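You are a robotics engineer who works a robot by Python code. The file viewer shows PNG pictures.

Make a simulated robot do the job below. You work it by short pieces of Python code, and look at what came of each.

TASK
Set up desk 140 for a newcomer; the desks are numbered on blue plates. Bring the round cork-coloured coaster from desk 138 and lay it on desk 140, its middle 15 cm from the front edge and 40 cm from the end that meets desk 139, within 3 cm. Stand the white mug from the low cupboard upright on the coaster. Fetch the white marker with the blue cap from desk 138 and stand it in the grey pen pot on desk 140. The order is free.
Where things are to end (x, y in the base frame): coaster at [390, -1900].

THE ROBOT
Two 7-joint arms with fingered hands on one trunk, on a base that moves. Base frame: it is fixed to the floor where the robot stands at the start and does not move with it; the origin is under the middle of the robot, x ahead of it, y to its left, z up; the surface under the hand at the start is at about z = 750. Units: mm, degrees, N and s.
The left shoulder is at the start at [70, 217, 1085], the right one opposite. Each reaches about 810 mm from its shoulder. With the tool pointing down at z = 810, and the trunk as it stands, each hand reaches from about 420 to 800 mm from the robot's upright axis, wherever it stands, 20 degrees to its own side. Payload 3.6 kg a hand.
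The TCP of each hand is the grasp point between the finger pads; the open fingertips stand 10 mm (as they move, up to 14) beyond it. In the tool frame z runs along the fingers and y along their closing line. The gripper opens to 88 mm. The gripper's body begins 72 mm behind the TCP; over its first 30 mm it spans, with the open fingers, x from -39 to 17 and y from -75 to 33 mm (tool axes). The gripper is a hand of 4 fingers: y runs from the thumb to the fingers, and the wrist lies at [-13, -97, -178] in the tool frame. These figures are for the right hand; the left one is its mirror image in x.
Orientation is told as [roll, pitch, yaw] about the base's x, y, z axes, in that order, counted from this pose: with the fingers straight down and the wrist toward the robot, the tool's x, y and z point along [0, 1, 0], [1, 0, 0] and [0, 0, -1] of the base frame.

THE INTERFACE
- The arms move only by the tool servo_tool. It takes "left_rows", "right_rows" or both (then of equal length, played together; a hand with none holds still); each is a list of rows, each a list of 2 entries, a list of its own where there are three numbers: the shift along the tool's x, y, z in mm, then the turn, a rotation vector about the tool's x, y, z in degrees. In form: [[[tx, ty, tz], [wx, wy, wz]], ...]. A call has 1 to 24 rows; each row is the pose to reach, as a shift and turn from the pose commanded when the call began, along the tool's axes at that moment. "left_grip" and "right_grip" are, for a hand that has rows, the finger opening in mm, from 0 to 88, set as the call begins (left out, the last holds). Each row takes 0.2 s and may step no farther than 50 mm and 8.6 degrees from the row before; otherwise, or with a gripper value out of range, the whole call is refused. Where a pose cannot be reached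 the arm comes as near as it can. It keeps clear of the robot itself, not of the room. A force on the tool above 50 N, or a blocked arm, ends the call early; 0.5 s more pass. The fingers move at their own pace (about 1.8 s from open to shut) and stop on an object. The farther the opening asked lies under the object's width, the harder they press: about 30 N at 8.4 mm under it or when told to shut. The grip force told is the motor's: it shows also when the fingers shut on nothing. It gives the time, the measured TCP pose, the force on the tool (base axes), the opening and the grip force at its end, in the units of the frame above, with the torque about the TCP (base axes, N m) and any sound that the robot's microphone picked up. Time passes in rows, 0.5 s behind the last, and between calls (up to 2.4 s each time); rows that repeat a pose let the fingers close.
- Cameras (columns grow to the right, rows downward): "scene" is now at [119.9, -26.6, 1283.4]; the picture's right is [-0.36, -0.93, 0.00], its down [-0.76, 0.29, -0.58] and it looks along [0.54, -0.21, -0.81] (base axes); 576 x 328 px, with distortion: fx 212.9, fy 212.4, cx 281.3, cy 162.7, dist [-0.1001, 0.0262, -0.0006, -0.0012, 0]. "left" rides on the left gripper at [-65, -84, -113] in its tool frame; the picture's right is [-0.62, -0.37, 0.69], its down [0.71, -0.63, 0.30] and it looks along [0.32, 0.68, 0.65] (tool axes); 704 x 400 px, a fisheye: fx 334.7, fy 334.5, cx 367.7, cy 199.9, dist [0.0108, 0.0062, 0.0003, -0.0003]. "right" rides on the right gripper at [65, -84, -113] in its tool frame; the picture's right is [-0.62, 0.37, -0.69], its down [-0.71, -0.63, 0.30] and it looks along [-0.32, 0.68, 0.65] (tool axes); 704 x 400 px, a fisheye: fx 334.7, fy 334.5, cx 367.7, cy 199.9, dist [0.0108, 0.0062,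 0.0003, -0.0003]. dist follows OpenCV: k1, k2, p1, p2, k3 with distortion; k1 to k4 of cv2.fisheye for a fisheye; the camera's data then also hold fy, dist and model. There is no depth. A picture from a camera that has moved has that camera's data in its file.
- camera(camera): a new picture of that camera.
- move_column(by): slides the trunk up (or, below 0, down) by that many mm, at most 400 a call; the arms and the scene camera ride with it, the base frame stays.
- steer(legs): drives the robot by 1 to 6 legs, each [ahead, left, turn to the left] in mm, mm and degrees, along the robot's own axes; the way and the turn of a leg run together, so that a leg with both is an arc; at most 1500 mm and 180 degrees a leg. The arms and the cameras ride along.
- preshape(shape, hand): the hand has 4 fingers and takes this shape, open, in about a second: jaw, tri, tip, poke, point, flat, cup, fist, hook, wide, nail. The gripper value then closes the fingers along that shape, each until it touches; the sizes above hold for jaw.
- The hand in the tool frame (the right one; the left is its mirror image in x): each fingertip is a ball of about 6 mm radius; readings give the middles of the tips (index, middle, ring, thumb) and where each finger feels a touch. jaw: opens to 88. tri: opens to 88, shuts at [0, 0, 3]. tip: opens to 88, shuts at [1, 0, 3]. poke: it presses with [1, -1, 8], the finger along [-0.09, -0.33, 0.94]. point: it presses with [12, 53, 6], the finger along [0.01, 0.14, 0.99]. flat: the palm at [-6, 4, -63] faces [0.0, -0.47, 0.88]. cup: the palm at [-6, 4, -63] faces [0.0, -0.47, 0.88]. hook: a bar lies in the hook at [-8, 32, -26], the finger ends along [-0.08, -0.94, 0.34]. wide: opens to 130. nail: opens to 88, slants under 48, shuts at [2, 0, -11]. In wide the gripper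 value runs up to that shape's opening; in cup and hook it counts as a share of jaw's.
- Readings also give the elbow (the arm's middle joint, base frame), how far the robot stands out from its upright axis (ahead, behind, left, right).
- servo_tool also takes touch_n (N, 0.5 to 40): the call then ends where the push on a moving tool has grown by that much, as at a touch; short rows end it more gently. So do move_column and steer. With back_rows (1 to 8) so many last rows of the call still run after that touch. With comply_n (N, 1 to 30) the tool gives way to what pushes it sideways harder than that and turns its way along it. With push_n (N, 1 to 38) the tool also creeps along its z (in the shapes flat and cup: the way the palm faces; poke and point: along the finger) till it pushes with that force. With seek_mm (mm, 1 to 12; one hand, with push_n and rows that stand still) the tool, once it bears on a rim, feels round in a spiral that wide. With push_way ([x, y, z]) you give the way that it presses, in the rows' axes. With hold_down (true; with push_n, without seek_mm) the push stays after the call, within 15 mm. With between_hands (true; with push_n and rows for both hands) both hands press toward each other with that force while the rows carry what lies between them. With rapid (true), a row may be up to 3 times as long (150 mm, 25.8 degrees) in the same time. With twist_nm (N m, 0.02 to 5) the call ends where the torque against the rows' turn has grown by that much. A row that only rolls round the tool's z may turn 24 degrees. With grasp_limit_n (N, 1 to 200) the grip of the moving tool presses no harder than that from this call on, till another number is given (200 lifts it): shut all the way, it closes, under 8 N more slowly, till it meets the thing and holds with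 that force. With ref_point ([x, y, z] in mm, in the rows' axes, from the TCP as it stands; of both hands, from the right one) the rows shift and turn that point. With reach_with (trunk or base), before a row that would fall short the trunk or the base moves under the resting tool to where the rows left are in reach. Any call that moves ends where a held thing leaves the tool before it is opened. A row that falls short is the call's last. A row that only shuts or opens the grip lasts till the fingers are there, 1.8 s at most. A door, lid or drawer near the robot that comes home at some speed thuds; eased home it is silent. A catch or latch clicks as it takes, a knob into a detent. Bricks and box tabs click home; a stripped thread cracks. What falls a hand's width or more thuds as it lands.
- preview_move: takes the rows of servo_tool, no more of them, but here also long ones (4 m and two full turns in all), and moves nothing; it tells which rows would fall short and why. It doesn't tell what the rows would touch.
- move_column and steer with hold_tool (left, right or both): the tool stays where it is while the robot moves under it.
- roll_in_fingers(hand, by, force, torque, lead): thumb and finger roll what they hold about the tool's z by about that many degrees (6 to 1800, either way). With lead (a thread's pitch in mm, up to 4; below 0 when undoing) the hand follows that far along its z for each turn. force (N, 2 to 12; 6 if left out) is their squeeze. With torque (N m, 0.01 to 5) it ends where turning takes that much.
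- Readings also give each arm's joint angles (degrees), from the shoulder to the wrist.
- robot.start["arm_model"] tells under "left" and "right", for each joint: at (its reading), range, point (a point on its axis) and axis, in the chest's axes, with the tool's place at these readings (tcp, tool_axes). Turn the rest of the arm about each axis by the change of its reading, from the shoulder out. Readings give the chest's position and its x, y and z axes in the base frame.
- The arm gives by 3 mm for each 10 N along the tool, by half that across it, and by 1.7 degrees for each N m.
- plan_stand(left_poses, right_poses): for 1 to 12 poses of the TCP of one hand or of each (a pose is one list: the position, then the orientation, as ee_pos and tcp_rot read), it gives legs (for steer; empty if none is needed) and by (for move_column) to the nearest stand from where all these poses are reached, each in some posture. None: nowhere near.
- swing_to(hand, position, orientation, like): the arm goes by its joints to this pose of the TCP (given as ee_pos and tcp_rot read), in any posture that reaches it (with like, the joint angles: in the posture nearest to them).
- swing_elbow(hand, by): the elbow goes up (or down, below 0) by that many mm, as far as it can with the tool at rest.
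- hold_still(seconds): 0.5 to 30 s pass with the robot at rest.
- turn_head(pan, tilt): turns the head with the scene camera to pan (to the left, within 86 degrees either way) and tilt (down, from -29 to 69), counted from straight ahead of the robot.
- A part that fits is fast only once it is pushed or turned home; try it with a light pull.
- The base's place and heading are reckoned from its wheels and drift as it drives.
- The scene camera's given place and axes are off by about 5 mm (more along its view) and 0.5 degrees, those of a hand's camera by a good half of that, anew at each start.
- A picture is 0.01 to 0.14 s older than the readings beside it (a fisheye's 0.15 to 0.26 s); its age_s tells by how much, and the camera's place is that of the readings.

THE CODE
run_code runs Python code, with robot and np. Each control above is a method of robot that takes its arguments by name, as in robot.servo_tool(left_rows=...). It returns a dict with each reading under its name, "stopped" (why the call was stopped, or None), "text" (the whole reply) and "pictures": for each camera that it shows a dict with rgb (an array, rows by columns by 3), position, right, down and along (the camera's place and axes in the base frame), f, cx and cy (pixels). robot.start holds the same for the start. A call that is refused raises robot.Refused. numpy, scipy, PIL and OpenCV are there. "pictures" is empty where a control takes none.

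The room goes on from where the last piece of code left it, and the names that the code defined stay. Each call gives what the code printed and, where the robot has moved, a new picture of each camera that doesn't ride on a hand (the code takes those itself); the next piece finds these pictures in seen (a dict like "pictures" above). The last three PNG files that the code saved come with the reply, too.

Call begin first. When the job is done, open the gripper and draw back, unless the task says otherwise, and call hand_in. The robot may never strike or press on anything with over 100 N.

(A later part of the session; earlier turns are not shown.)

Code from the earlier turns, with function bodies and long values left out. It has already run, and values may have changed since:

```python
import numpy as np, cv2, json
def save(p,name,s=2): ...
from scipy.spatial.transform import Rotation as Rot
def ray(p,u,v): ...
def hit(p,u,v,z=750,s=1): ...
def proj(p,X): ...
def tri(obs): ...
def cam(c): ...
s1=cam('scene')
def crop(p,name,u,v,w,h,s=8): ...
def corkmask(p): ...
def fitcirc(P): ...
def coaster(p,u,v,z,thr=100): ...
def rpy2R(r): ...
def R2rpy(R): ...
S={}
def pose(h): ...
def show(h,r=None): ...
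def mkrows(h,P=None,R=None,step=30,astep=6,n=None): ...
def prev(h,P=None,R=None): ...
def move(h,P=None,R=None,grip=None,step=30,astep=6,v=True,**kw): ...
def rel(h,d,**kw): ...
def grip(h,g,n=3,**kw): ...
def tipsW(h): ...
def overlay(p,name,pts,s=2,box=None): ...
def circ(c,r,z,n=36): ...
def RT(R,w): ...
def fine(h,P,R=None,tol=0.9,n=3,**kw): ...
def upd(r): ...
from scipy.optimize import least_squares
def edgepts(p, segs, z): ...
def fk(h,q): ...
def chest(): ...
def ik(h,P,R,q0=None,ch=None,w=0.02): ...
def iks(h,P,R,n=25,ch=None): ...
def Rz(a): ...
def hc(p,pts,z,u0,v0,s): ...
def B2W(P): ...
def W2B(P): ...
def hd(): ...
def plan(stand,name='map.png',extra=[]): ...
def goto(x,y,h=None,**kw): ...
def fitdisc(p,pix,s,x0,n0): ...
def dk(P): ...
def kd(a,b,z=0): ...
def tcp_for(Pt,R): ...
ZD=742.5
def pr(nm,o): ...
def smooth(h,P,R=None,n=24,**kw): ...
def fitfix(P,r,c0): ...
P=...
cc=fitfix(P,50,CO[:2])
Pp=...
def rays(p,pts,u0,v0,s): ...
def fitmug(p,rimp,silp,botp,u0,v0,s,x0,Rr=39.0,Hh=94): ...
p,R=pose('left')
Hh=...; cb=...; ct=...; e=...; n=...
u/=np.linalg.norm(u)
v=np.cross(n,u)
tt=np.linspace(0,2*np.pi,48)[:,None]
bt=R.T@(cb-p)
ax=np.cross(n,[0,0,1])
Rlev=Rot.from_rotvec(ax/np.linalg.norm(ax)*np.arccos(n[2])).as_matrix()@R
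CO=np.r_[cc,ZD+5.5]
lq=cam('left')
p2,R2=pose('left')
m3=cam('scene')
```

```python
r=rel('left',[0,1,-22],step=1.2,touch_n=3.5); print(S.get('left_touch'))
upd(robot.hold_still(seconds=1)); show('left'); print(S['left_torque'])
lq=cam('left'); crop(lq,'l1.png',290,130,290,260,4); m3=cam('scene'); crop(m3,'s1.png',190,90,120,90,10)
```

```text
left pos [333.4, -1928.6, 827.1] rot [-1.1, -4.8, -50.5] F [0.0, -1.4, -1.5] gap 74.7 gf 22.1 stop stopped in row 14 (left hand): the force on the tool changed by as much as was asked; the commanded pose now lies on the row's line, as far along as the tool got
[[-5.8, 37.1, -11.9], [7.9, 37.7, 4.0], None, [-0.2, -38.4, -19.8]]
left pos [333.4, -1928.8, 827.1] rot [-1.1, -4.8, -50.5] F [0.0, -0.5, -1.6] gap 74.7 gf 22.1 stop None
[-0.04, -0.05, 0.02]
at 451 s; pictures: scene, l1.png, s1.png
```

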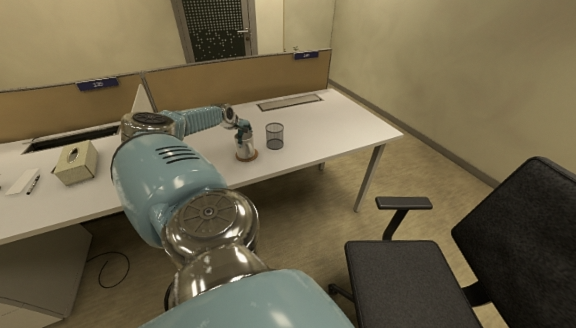

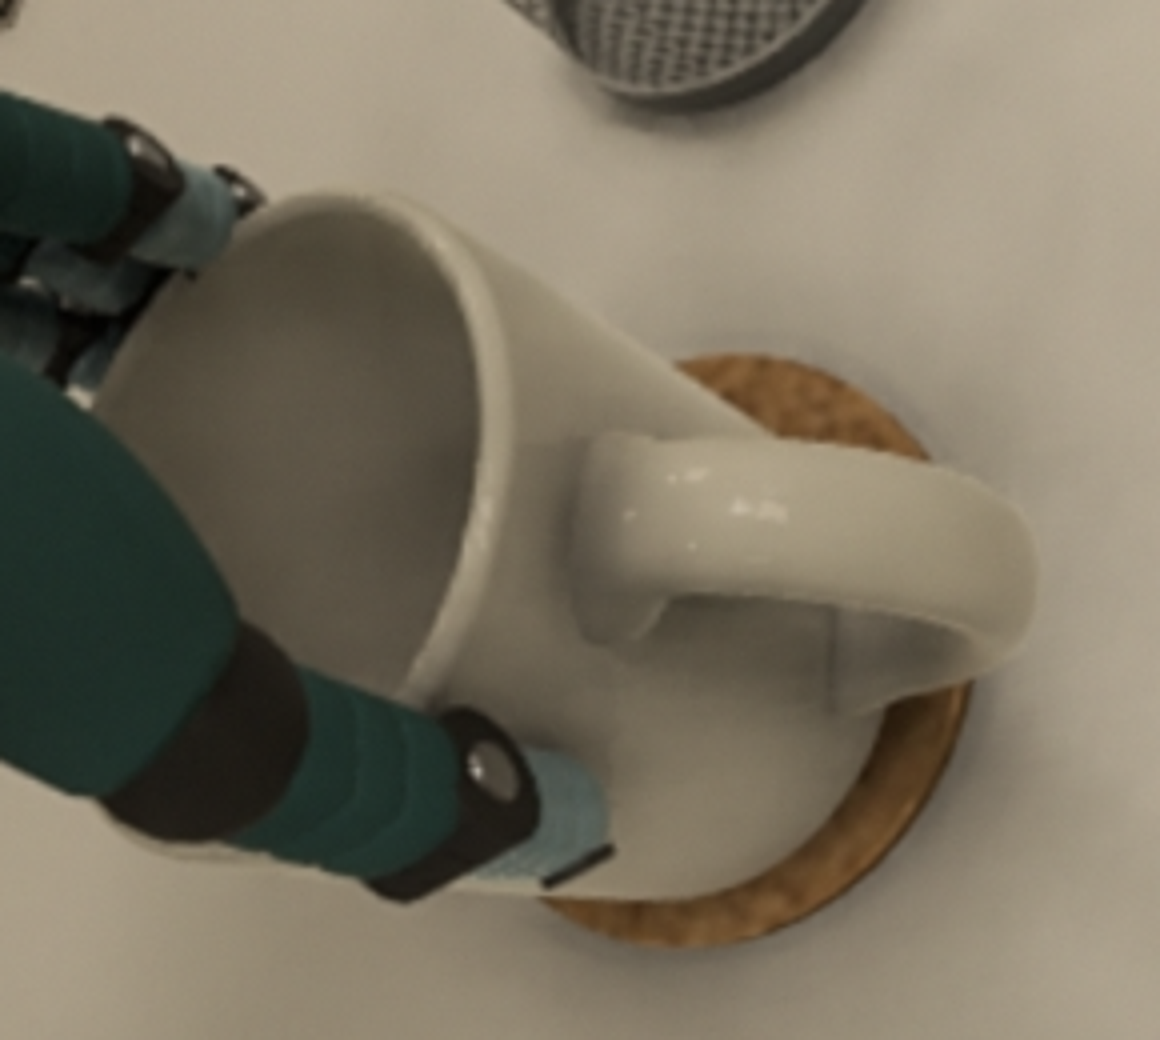

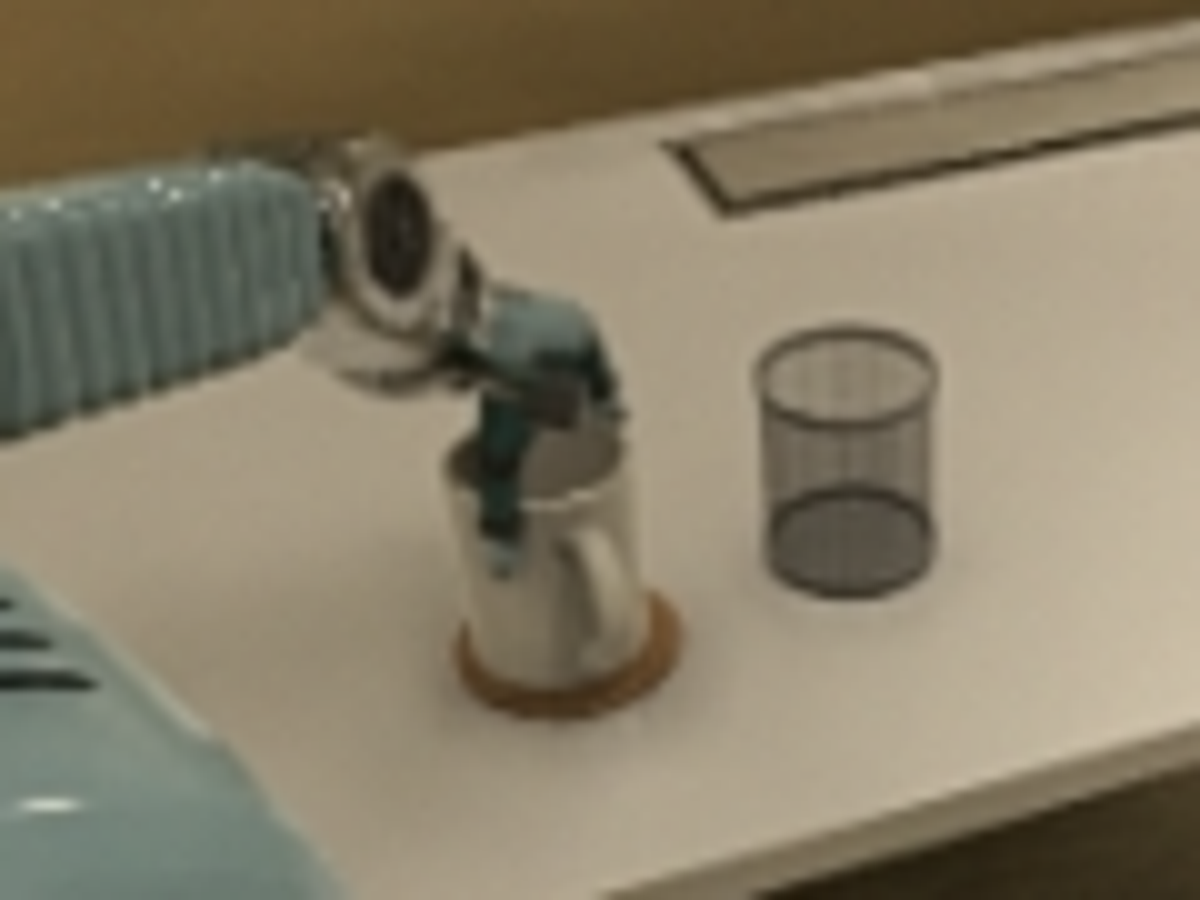

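```python
rel('left',[0,0,-1.2],step=0.6)
grip('left',84,n=4); print(S.get('left_touch'))
grip('left',104,n=4); print(S.get('left_touch'))
rel('left',[0,0,60],step=5,touch_n=4)
move('left',[255,-1830,930],rpy2R([0,0,-40]),step=15,astep=3)
lq=cam('left'); save(lq,'l1.png'); m3=cam('scene'); crop(m3,'s1.png',190,90,120,90,10)
```

```text
left pos [333.7, -1928.5, 827.6] rot [-1.2, -4.8, -50.4] F [-0.4, 0.1, -0.8] gap 74.7 gf 21.9 stop None
left pos [333.2, -1928.0, 827.9] rot [-1.2, -4.8, -50.4] F [-1.9, 0.5, 1.9] gap 75.8 gf 6.9 stop None
[[-5.7, 45.9, 3.8], [8.8, 42.2, 4.4], [23.3, 43.2, -0.4], [0.0, -44.8, 1.9]]
[[-5.4, 37.6, -11.7], [7.1, 36.9, 3.6], None, [0.0, -39.0, -19.0]]
left pos [335.1, -1929.6, 826.6] rot [-1.1, -4.8, -50.5] F [0.5, -0.1, 0.2] gap 104.6 gf 0.2 stop None
[[-5.7, 56.8, -2.3], [9.1, 57.3, -0.9], [23.1, 57.6, -3.9], [-0.2, -57.7, -2.6]]
None
left pos [334.2, -1928.7, 885.6] rot [-1.1, -4.8, -50.5] F [0.2, 0.2, -0.4] gap 104.6 gf 0.0 stop None
left pos [254.8, -1829.2, 931.9] rot [-0.2, 0.2, -39.9] F [0.4, 0.3, 0.2] gap 104.6 gf 0.0 stop None
at 462 s; pictures: scene, l1.png, s1.png
```

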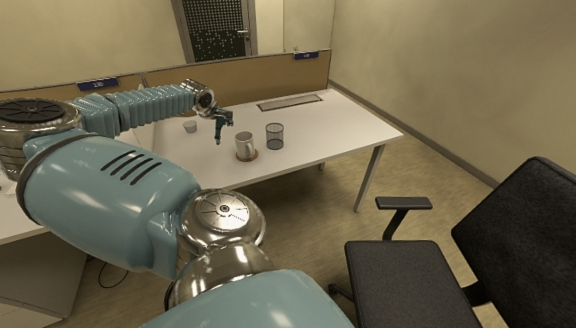

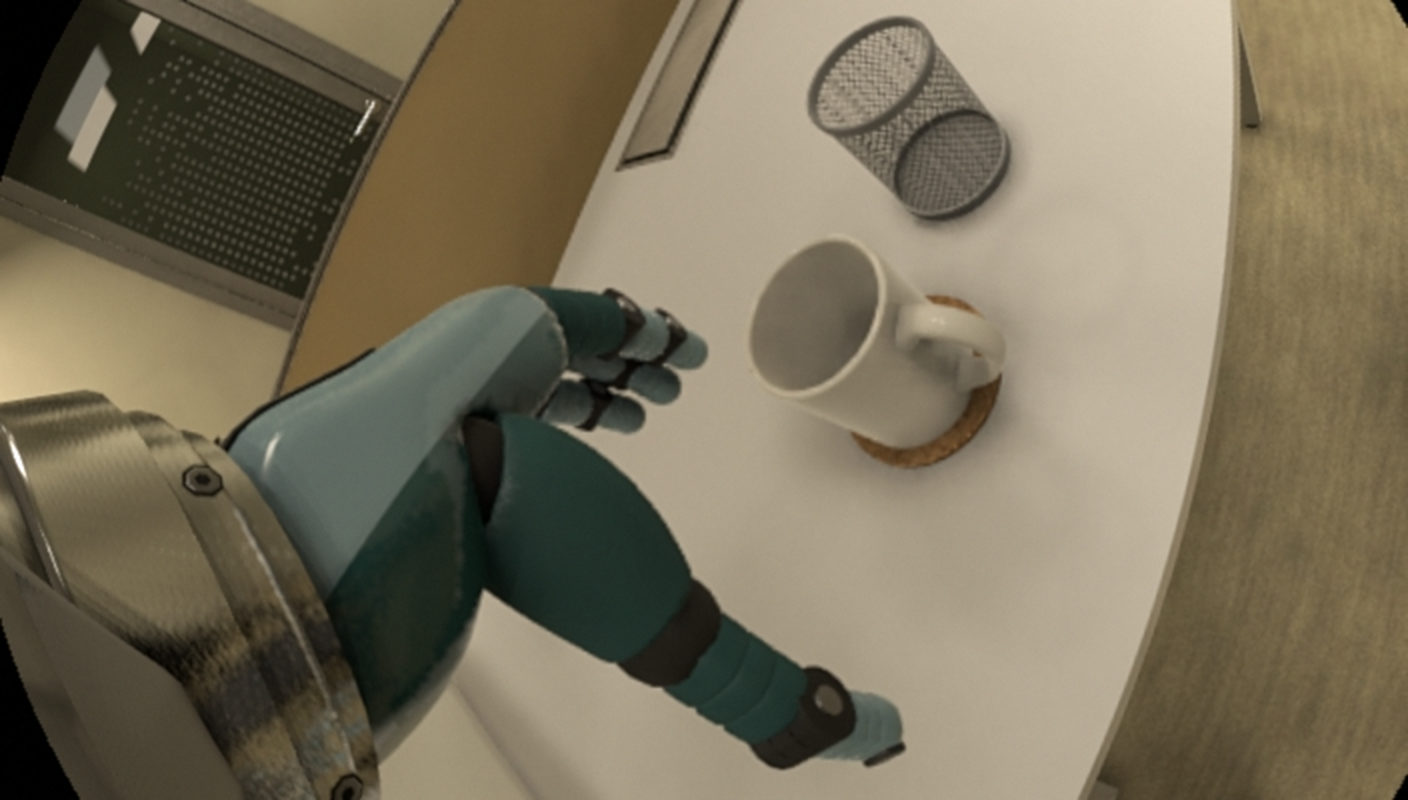

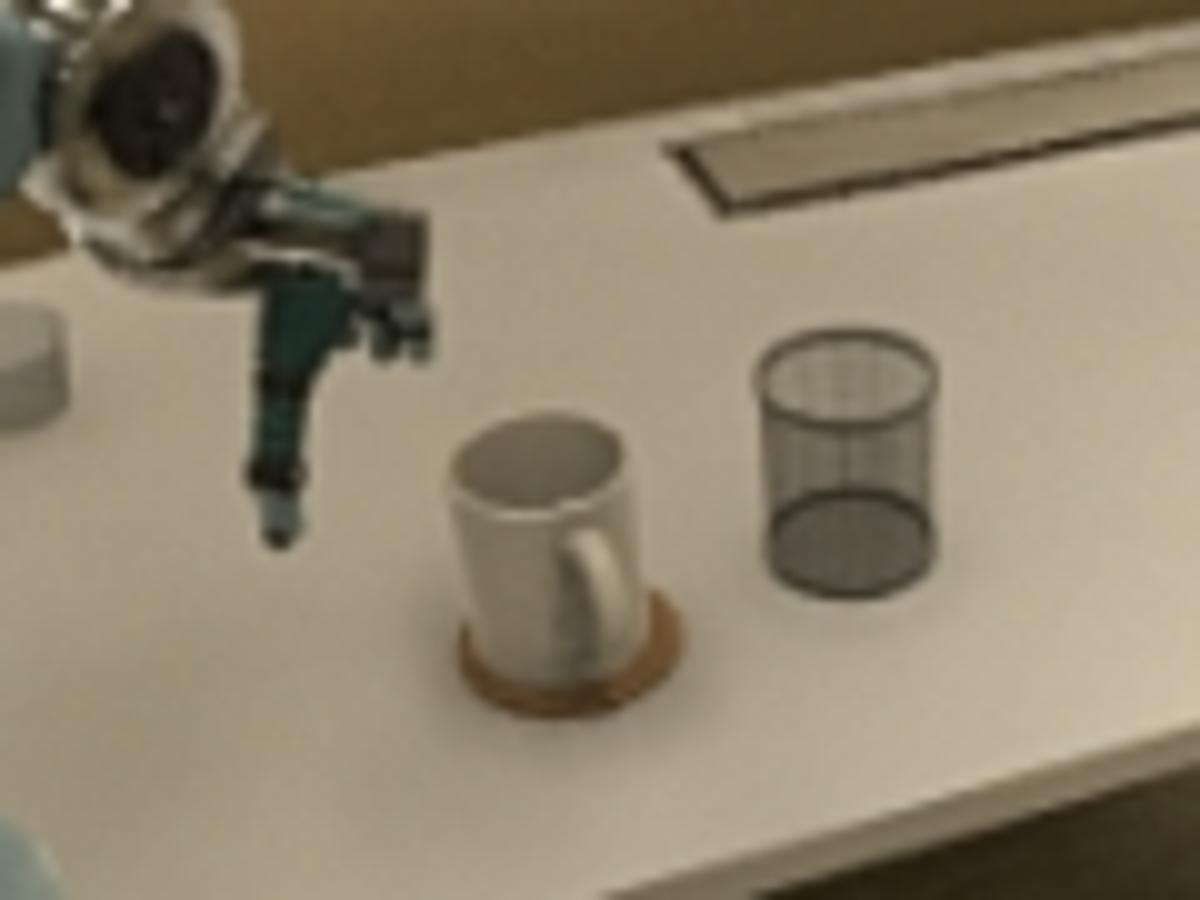

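```python
def Rside(a): return Rz(a)@np.array([[0,0,-1.],[0,1,0],[1,0,0]]).T
cp,cR=chest()
for a_ in (-30,-50):
    for dz in (0,-120):
        print(a_,dz); o=iks('left',[343,-2073,882],Rside(a_),n=8,ch=(cp+[0,0,dz],cR))
STAND_B=list(S['robot x, y, heading']); 
smooth('left',B2W([480,220,1010]),Rz(hd())@rpy2R([0,0,-20]))
upd(robot.preshape(shape='jaw',hand='left'))
goto(-600,-1330)
r=upd(robot.steer(legs=[[0,0,165],[1400,0,0]])); print(S['robot x, y, heading'],S['stopped'])
goto(-60,150,-6)
upd(robot.turn_head(pan=10,tilt=40))
k1=cam('scene'); save(k1,'s1.png',3); lk=cam('left'); save(lk,'l1.png')
```

```text
-30 0
36 [31.7 35.3 32.7 38.1 93.2 56.1  7.6] elbow [  -71.3 -1831.2   933.5] wrist [  140.6 -2067.9   869.3]
36 [44.3 25.9 65.6 38.  49.9 44.4 12.7] elbow [ -103.3 -1867.9   943.6] wrist [  140.6 -2068.    869.3]
21 [  48.9   64.2  -75.5   38.    -0.2  -74.5 -151.4] elbow [   -5.5 -1817.8  1014.7] wrist [  140.6 -2067.9   869.3]
3 [  41.9   27.1   60.    37.9 -122.1  -46.1 -169. ] elbow [  -98.9 -1861.4   939.7] wrist [  140.6 -2068.    869.2]
3 [  27.    45.7    5.7   37.9  -57.9  -65.1 -169. ] elbow [  -41.6 -1811.9   948. ] wrist [  140.6 -2068.    869.2]
-30 -120
54 [ 35.4  30.9  42.3  60.   97.3  52.8 -19.4] elbow [  -86.6 -1844.1   811.9] wrist [  140.6 -2068.    869.3]
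42 [ 53.6  19.1  67.2  60.   59.3  35.6 -14.3] elbow [ -135.6 -1900.4   844. ] wrist [  140.6 -2068.    869.3]
11 [ -55.3  117.7    1.1   60.  -140.5   74.4   36.3] elbow [    1.5 -1826.6  1035. ] wrist [  140.6 -2067.9   869.3]
7 [ 25.5  42.6  25.7  60.  -61.4 -64.4 165. ] elbow [  -44.6 -1806.6   820.3] wrist [  140.6 -2068.    869.3]
5 [ 23.3  46.2  21.   60.  -55.7 -67.3 166.9] elbow [  -33.2 -1797.7   827. ] wrist [  140.6 -2068.    869.3]
4 [  41.2   78.3  -50.7   60.    -5.   -81.8 -167.8] elbow [   29.  -1771.6   938.4] wrist [  140.6 -2067.9   869.3]
-50 0
53 [ 16.2  30.1  45.5  58.3 100.2  30.8  -2.6] elbow [  -81.9 -1778.4   890.7] wrist [  154.5 -1999.    869.3]
44 [30.1 21.3 64.8 58.3 71.4 17.6 -0.2] elbow [ -118.7 -1826.9   896.5] wrist [  154.5 -1999.1   869.2]
30 [  24.2   78.7  -56.9   58.3  -11.3  -62.2 -142.3] elbow [   31.1 -1752.9  1040.3] wrist [  154.5 -1999.    869.3]
3 [   0.5   50.4   16.3   58.3  -49.1  -49.1 -169. ] elbow [  -15.1 -1730.9   935. ] wrist [  154.5 -1999.1   869.2]
3 [  36.8   18.9   73.6   58.3 -130.9  -12.5 -169. ] elbow [ -130.  -1848.7   907.6] wrist [  154.5 -1999.    869.2]
-50 -120
39 [ 23.8  28.6  51.2  74.6 124.7  32.5 -42.1] elbow [  -89.1 -1804.9   780. ] wrist [  154.5 -1999.1   869.2]
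39 [ 22.7  29.4  50.3  74.7 125.4  33.5 -41. ] elbow [  -85.7 -1800.7   779.8] wrist [  154.5 -1999.1   869.3]
32 [ 21.9  30.   49.6  74.7 -54.  -34.1 139.9] elbow [  -83.1 -1797.6   779.9] wrist [  154.5 -1999.    869.3]
29 [ -12.5  103.6  -26.6   74.6    8.4  -63.2 -143.1] elbow [   37.5 -1743.6  1030.9] wrist [  154.5 -1999.    869.3]
22 [ 12.2  37.9  41.8  74.6 -47.6 -41.7 149.9] elbow [  -51.7 -1762.7   787.7] wrist [  154.5 -1999.    869.3]
3 [ -33.    76.6   26.6   74.6  -14.3  -62.  -169. ] elbow [   42.2 -1700.9   928. ] wrist [  154.5 -1999.1   869.2]
left pos [-271.2, -2092.7, 1007.0] rot [0.1, 0.3, -115.6] F [-0.6, -0.2, 0.0] gap 104.6 gf 0.1 stop None
None
[-603.8, -1327.8, -95.6] None [550.0, 322.0, 546.0, 539.0]
[-176.2, 2.5, 72.3] None
[-58.9, 146.9, -5.0] None [550.0, 337.0, 547.0, 538.0]
at 521 s; pictures: scene, s1.png, l1.png
```

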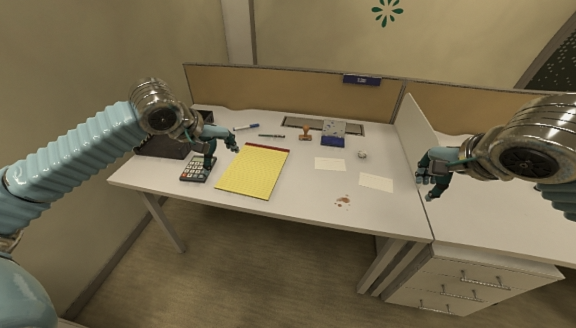

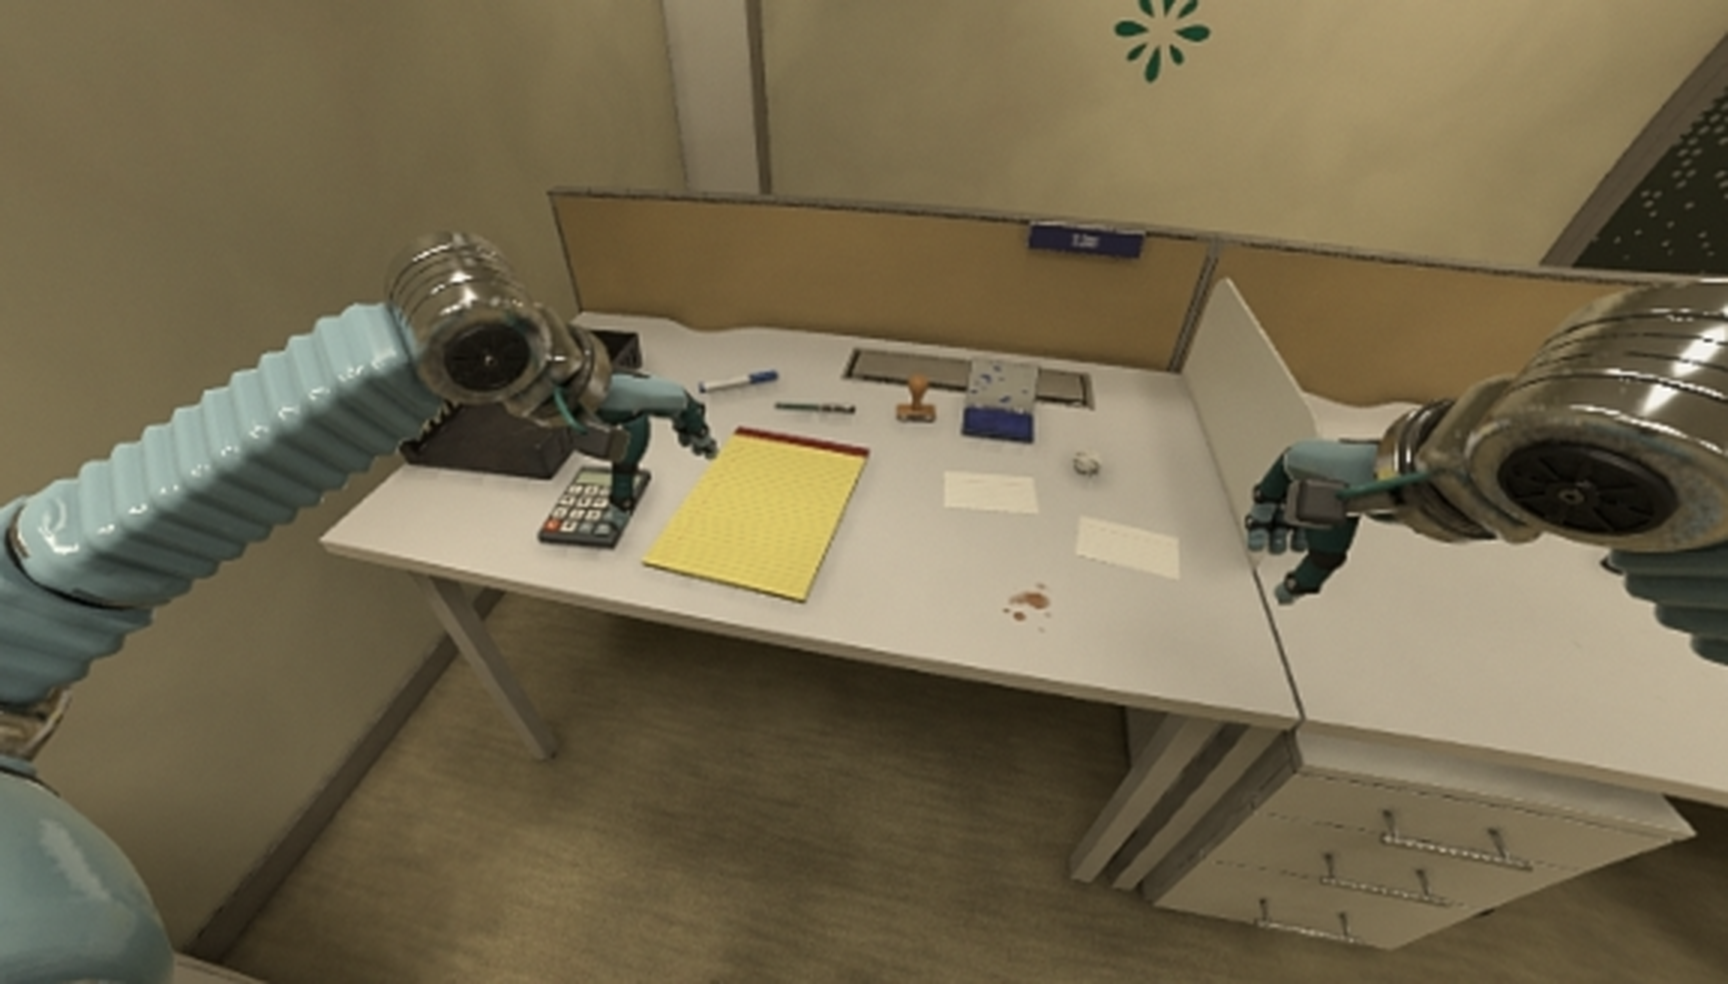

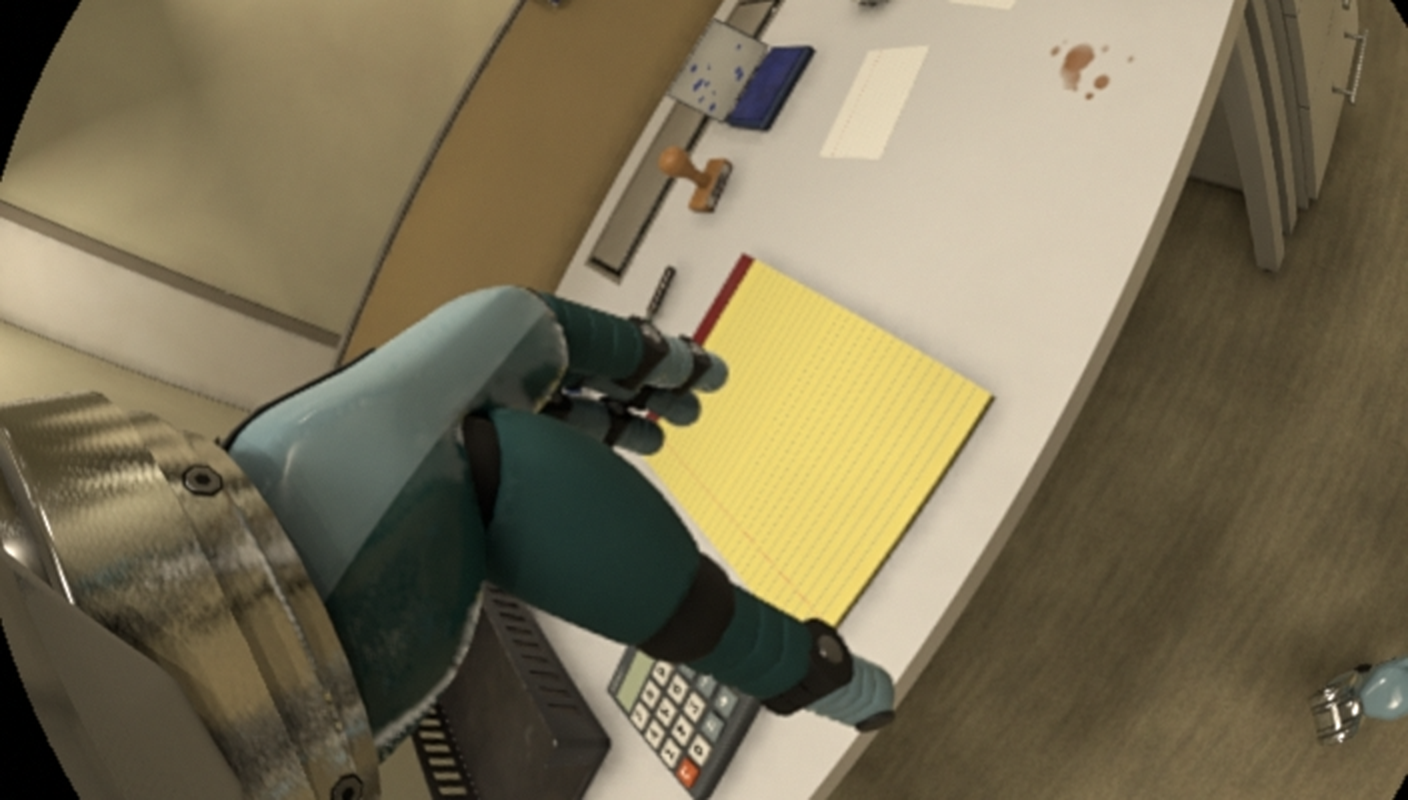

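```python
for nm,(u,v,z) in dict(cap=(777,375,758),tail=(700,389,758),edgeL=(321,540,750),edgeR=(1303,718,750),edgeM=(800,629,750),legR=(1080,880,0),legL=(545,757,0),ped=(1155,905,0),divider=(1255,568,750),back=(800,335,750),pen=(776,406,755),cupb=(175,952,805)).items():
    X=hit(k1,u,v,z,3); print(nm,X,W2B(X))
print(W2B(hit(lk,1073,400,750,2)),S['chest position'],W2B(S['right_ee_pos']))
print('div top',tri([(k1,1228,280,3),(s1,1267,318,3)]))
```

```text
cap [1052.9  348.9  758. ] [1090.4  296.2  758. ]
tail [996.1 472.8 758. ] [1023.3  414.8  758. ]
edgeL [595.  899.6 750. ] [587.2 805.8 750. ]
edgeR [ 435.  -292.9  750. ] [ 529.7 -396.   750. ]
edgeM [514.5 234.6 750. ] [563.8 136.4 750. ]
legR [ 522.1 -268.2    0. ] [ 614.3 -364.     0. ]
legL [678.5 860.2   0. ] [673.8 773.7   0. ]
ped [ 483.1 -404.2    0. ] [ 587.  -502.8    0. ]
divider [ 647.8 -325.6  750. ] [ 744.5 -410.4  750. ]
back [1226.5  332.4  750. ] [1264.8  294.6  750. ]
pen [957.4 334.8 755. ] [996.5 274.  755. ]
cupb [142.4 632.2 805. ] [159.1 500.8 805. ]
[542.9 118.4 750. ] [-57.8, 144.2, 1105.9] [ 438.7 -215.1 1038.4]
div top (array([ 793.6, -227.7, 1067.6]), [np.float64(5.3), np.float64(5.3)])
at 521 s; pictures: none, as the robot has not moved
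```

```python
CAP=hit(k1,777,375,758,3); TAIL=hit(k1,700,389,758,3); h0=hd()
r=upd(robot.steer(legs=[[0,0,-45]])); print(S['robot x, y, heading'],S['stopped'])
tg=Rz(h0)@np.array([235,160,0])+[-58.9,146.9,0]
goto(tg[0],tg[1])
dx=(TAIL-CAP)/np.linalg.norm(TAIL-CAP); yaw=np.degrees(np.arctan2(dx[1],dx[0]))-90; print(yaw)
Rk=rpy2R([0,0,yaw]); G=CAP+dx*30-[8,0,0]
prev('left',G+[0,0,2],Rk); prev('left',G+[-40,0,110],Rk)
q,e,pts=ik('left',G+[0,0,2],Rk); print(q,e,pts[3])
upd(robot.turn_head(pan=55,tilt=40)); k2=cam('scene'); save(k2,'s1.png',3)
```

```text
[-56.3, 147.9, -49.9] None
[186.8, 283.3, -49.6] None [551.0, 326.0, 546.0, 539.0]
24.595222357448804
every row is in reach
left fingertips at the last pose, as now bent (base frame): [[1079.0, 394.0, 758.0], [1073.0, 406.0, 757.0], [1067.0, 419.0, 760.0], [986.0, 357.0, 759.0]]
every row is in reach
left fingertips at the last pose, as now bent (base frame): [[1039.0, 394.0, 866.0], [1033.0, 407.0, 865.0], [1027.0, 419.0, 868.0], [946.0, 357.0, 867.0]]
[ 45.4  69.3 -57.2  50.3  49.3 -53.9  67.9] 0.014370258788167806 [ 650.8  460.8 1033.1]
at 533 s; pictures: scene, s1.png
```

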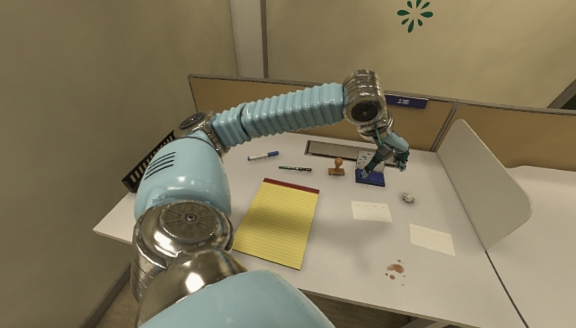

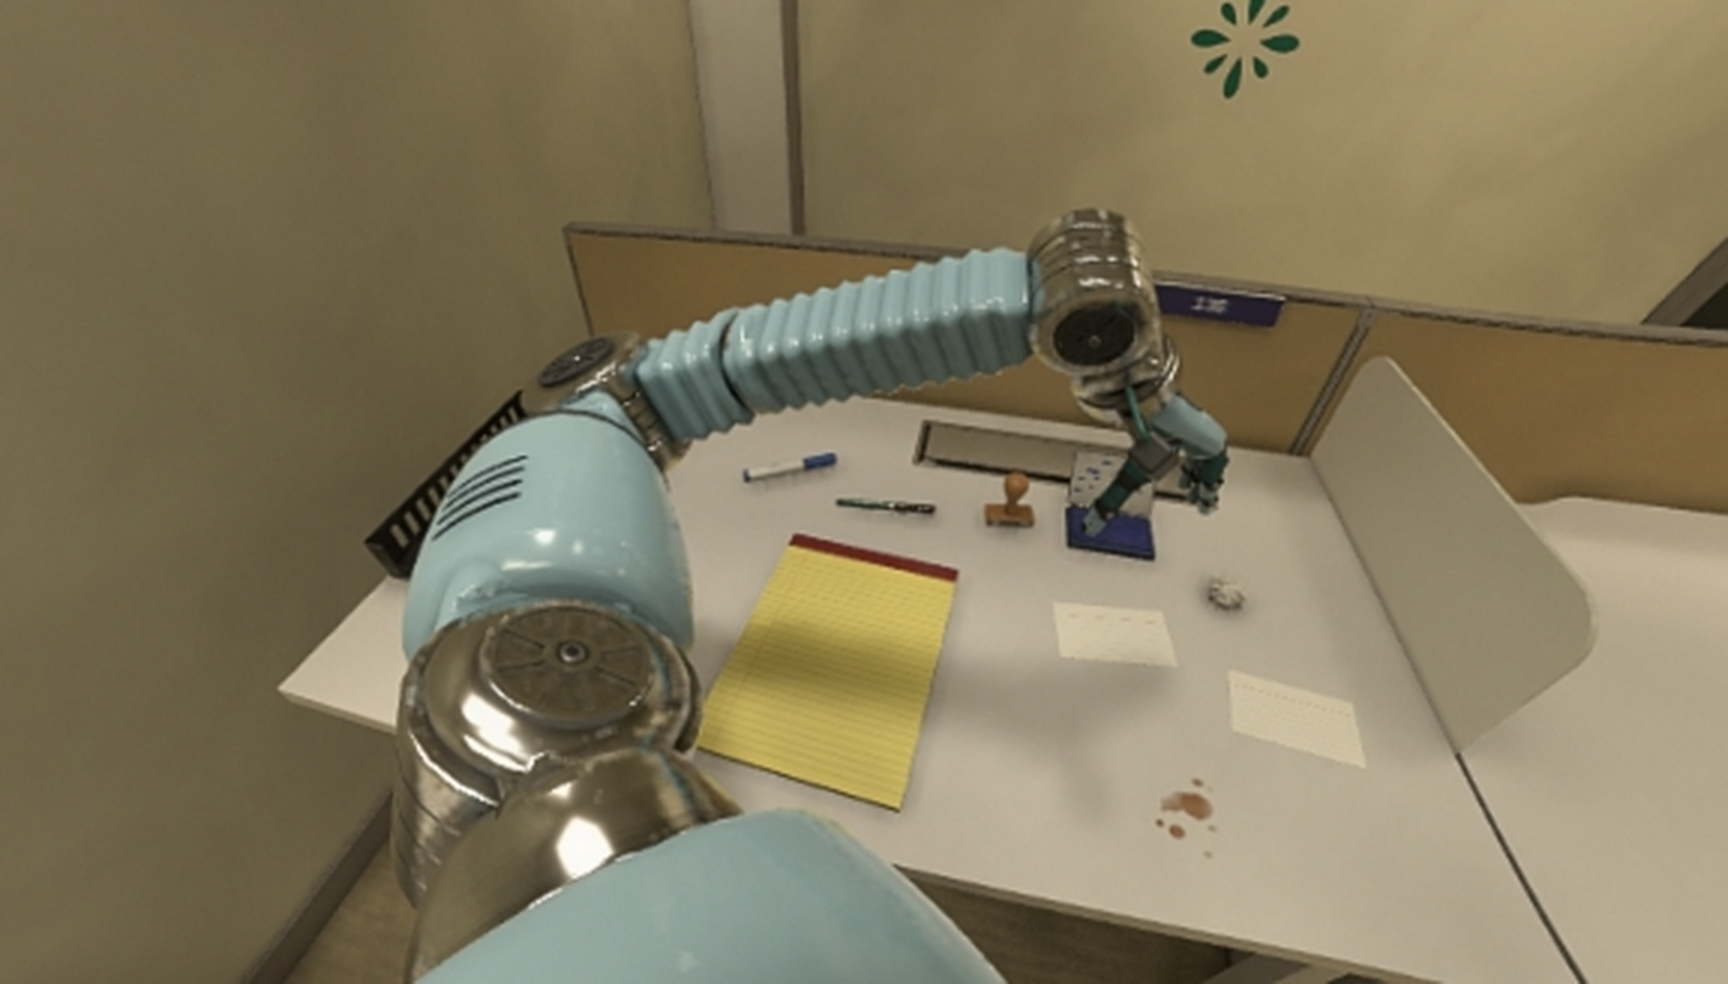

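```python
CAP=hit(k2,836,458,758,3); TAIL=hit(k2,744,474,758,3); print(CAP,TAIL)
dx=(TAIL-CAP)/np.linalg.norm(TAIL-CAP); yaw=np.degrees(np.arctan2(dx[1],dx[0]))-90; print(yaw)
Rk=rpy2R([0,0,yaw]); G=CAP+dx*30-[8,0,0]
smooth('left',G+[-60,-20,170],Rk,left_grip=44)
fine('left',G+[0,0,75],Rk,step=12); print(S['left_joint angles'],S['left_elbow'])
lk=cam('left'); save(lk,'l1.png')
```

```text
[1047.   341.2  758. ] [997.1 467.3 758. ]
21.613813897569273
left pos [967.7, 349.2, 926.8] rot [-0.1, 0.2, 21.7] F [-0.3, -0.4, 0.4] gap 43.9 gf 0.0 stop None
None
left pos [1028.5, 369.5, 833.5] rot [0.2, -0.3, 21.4] F [0.6, 0.6, 0.3] gap 43.9 gf 0.1 stop None
[46.1, 77.2, -51.5, 62.5, 50.6, -62.1, 64.3] [647.5, 489.2, 1061.5]
at 540 s; pictures: scene, l1.png
```

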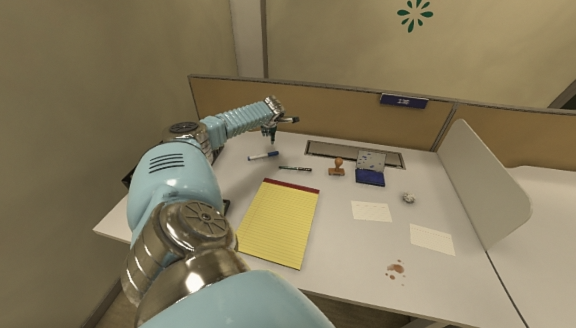

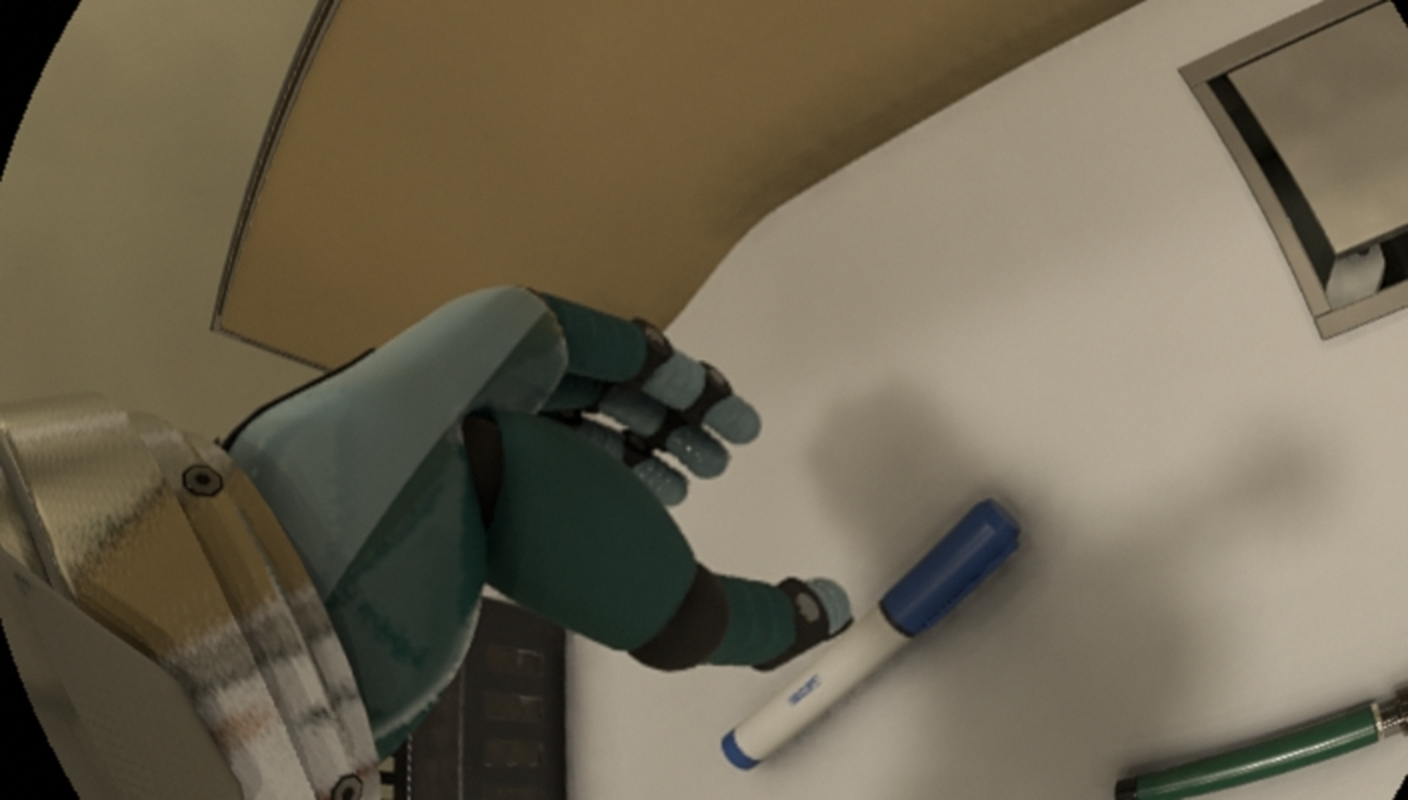

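```python
zc=758.5
c0=hit(lk,1002,518,zc,2); c1=hit(lk,897,619,zc,2); c2=hit(lk,733,753,zc,2)
print(c0,c1,c2,np.linalg.norm(c1-c0),np.linalg.norm(c2-c0))
def wid(a,b_): 
    A=hit(lk,*a,zc,2);B=hit(lk,*b_,zc,2); d=np.linalg.norm((A+B)/2-lk['position']); return d*np.arccos(ray(lk,a[0]/2,a[1]/2)@ray(lk,b_[0]/2,b_[1]/2))
print(wid((880,602),(913,637)),wid((800,668),(828,702)),wid((950,528),(990,568)))
dx=(c2-c0)/np.linalg.norm(c2-c0); yaw=np.degrees(np.arctan2(dx[1],dx[0]))-90; print(yaw)
Rk=rpy2R([0,0,yaw]); G=c0+dx*32
fine('left',np.r_[G[:2],785],Rk,step=10)
lk2=cam('left'); overlay(lk2,'o.png',np.r_[[c0,c1,c2],tipsW('left')],4,(270,150,550,400))
```

```text
[1032.5  343.7  758.5] [1013.7  386.6  758.5] [980.3 466.1 758.5] 46.835892819479206 133.14375304050787
15.724258918383674 15.497166233200693 17.636110691584765
23.116464963060878
left pos [1020.8, 372.4, 785.3] rot [0.0, 0.2, 23.1] F [1.1, -0.1, 0.1] gap 43.9 gf 0.0 stop None
at 542 s; pictures: scene, o.png
```

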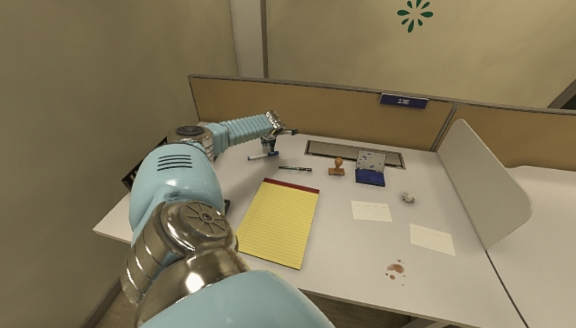

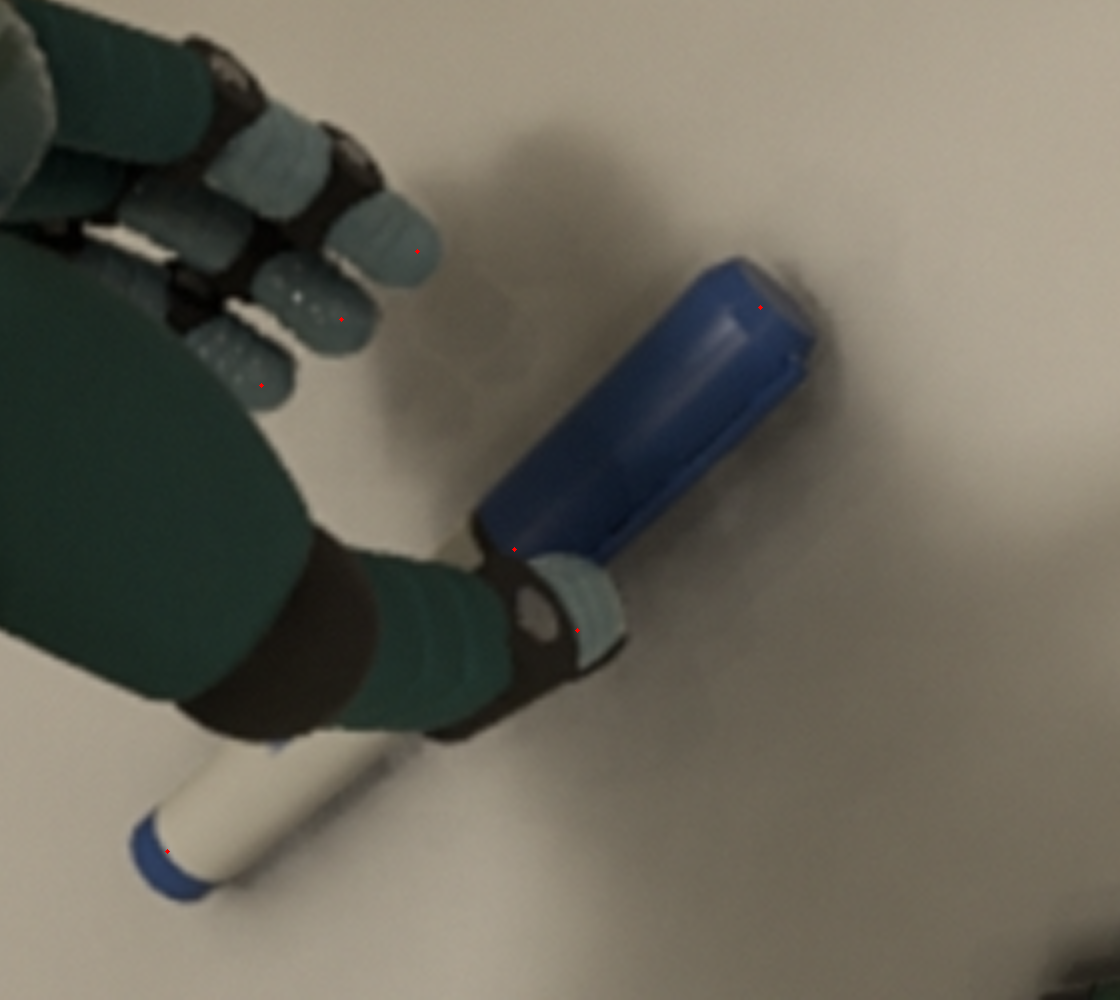

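```python
move('left',np.r_[G[:2],752],Rk,step=1.6,touch_n=2.5,grip=34); print(S['left_fingertips'],S.get('left_touch'))
rel('left',[0,0,1.0],step=1)
grip('left',0,n=8,grasp_limit_n=10); print(S.get('left_touch'))
lk2=cam('left'); crop(lk2,'l1.png',270,150,280,250,4)
```

```text
left pos [1018.1, 371.1, 759.3] rot [0.0, 0.2, 23.1] F [0.3, 0.1, 0.4] gap 35.2 gf 0.0 stop stopped in row 19 (left hand): the force on the tool changed by as much as was asked; the commanded pose now lies on the row's line, as far along as the tool got
[[-4.8, 22.7, 3.1], [9.4, 23.4, 2.2], [22.9, 24.1, -0.4], [0.0, -23.2, 2.3]] [[-8.5, 24.1, 10.3], None, None, None]
left pos [1020.0, 372.5, 760.2] rot [0.0, 0.2, 23.1] F [0.4, 0.3, -0.2] gap 35.2 gf 0.1 stop None
left pos [1020.1, 372.5, 760.3] rot [0.0, 0.2, 23.1] F [0.3, -0.2, 0.6] gap 13.8 gf 10.0 stop None
[[-4.7, 11.2, 2.9], [8.5, 10.9, 2.6], [22.9, 8.2, 0.3], [-1.3, -14.3, 1.9]]
[[-5.0, 8.4, 2.7], [9.1, 6.5, 2.1], [23.4, 4.1, 1.2], [-0.3, -9.6, 1.8]]
at 550 s; pictures: scene, l1.png
```

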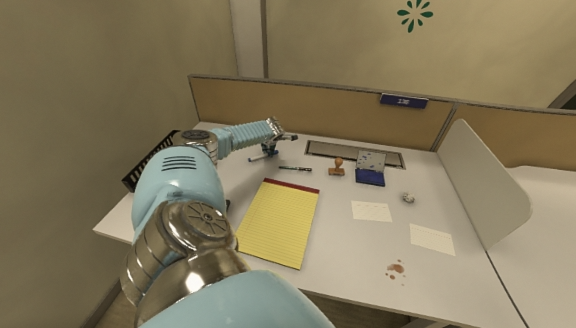

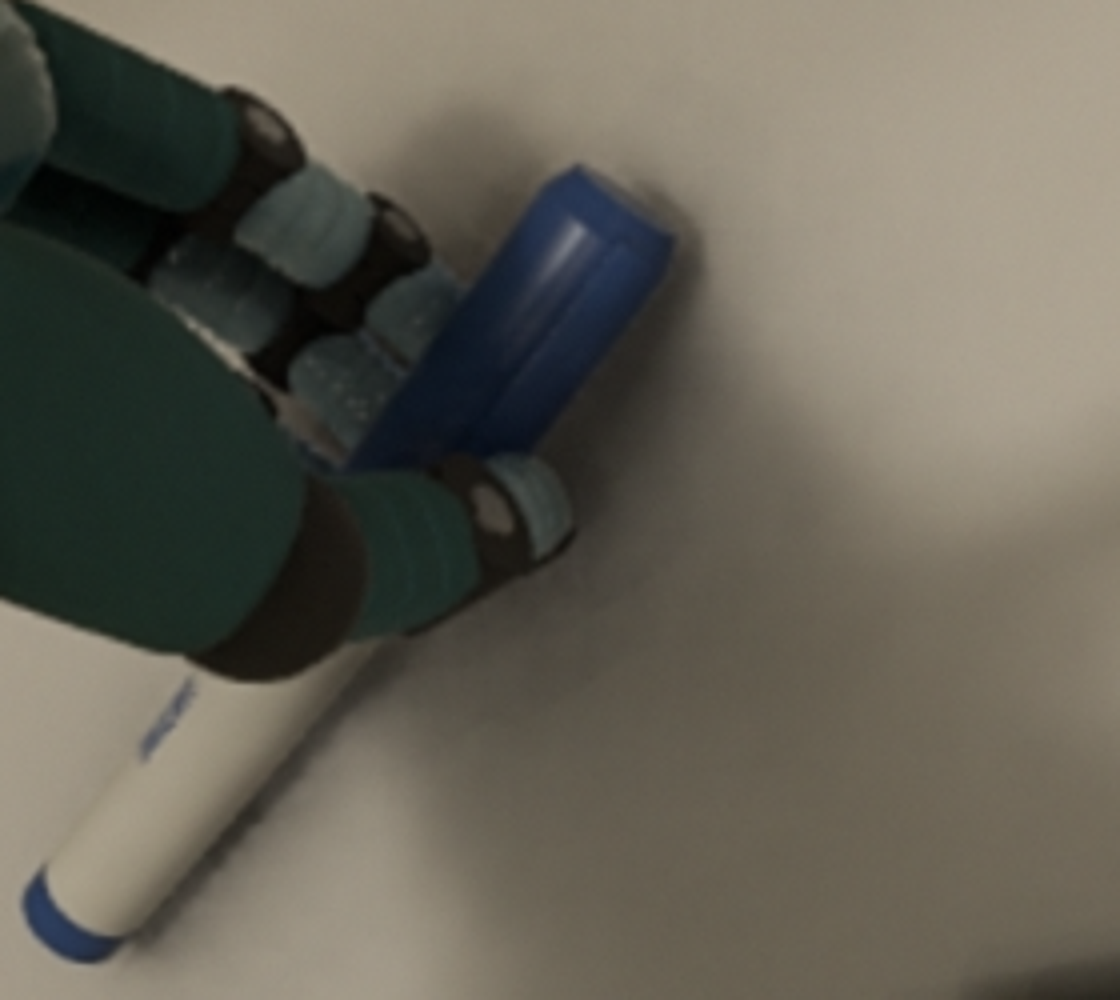

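```python
rel('left',[0,0,20],step=2.5); print(S['left_fingertips'],S.get('left_touch'))
la=cam('left'); crop(la,'l0.png',250,150,300,250,4)
if not S['stopped']:
    z=[0,0,0]
    upd(robot.servo_tool(left_rows=[[[0,0,-14],z],[[0,0,0],z],[[0,0,-14],z],[[0,0,0],z],[[-12,0,0],z],[[0,0,0],z],[[0,-12,0],z],[[0,0,0],z],[[0,0,0],z]]))
    for i in range(2):
        upd(robot.hold_still(seconds=12)); show('left'); print(S['left_fingertips'],S.get('left_touch'))
lb=cam('left'); crop(lb,'l1.png',250,150,300,250,4)
```

```text
left pos [1019.8, 371.6, 779.6] rot [0.0, 0.2, 23.1] F [0.8, 0.5, 0.2] gap 13.5 gf 10.5 stop None
[[-4.7, 11.2, 2.9], [8.5, 10.9, 2.6], [23.5, 8.3, 1.1], [0.3, -13.8, 2.0]] [[-5.9, 7.6, 3.2], [8.9, 7.4, 2.4], [22.2, 4.1, 1.5], [0.5, -10.4, 2.2]]
left pos [1019.3, 371.4, 780.0] rot [0.0, 0.2, 23.1] F [0.2, -0.1, 0.6] gap 14.1 gf 10.4 stop None
[[-4.8, 10.9, 2.2], [8.5, 10.9, 2.6], [22.3, 7.3, -0.4], [0.5, -14.8, 2.2]] [[-4.8, 8.0, 3.6], [8.0, 6.2, 2.6], [23.1, 3.7, 0.8], [0.2, -10.8, 2.5]]
left pos [1019.3, 371.4, 780.0] rot [0.0, 0.2, 23.1] F [0.2, -0.3, -0.5] gap 13.8 gf 9.7 stop None
[[-5.0, 12.2, 3.3], [8.5, 10.9, 2.6], [23.1, 9.4, -0.2], [0.4, -14.0, 1.7]] [[-6.3, 7.5, 2.8], [7.8, 7.0, 3.3], [22.8, 3.8, 1.0], [-1.1, -10.1, 1.7]]
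at 578 s; pictures: scene, l0.png, l1.png
```

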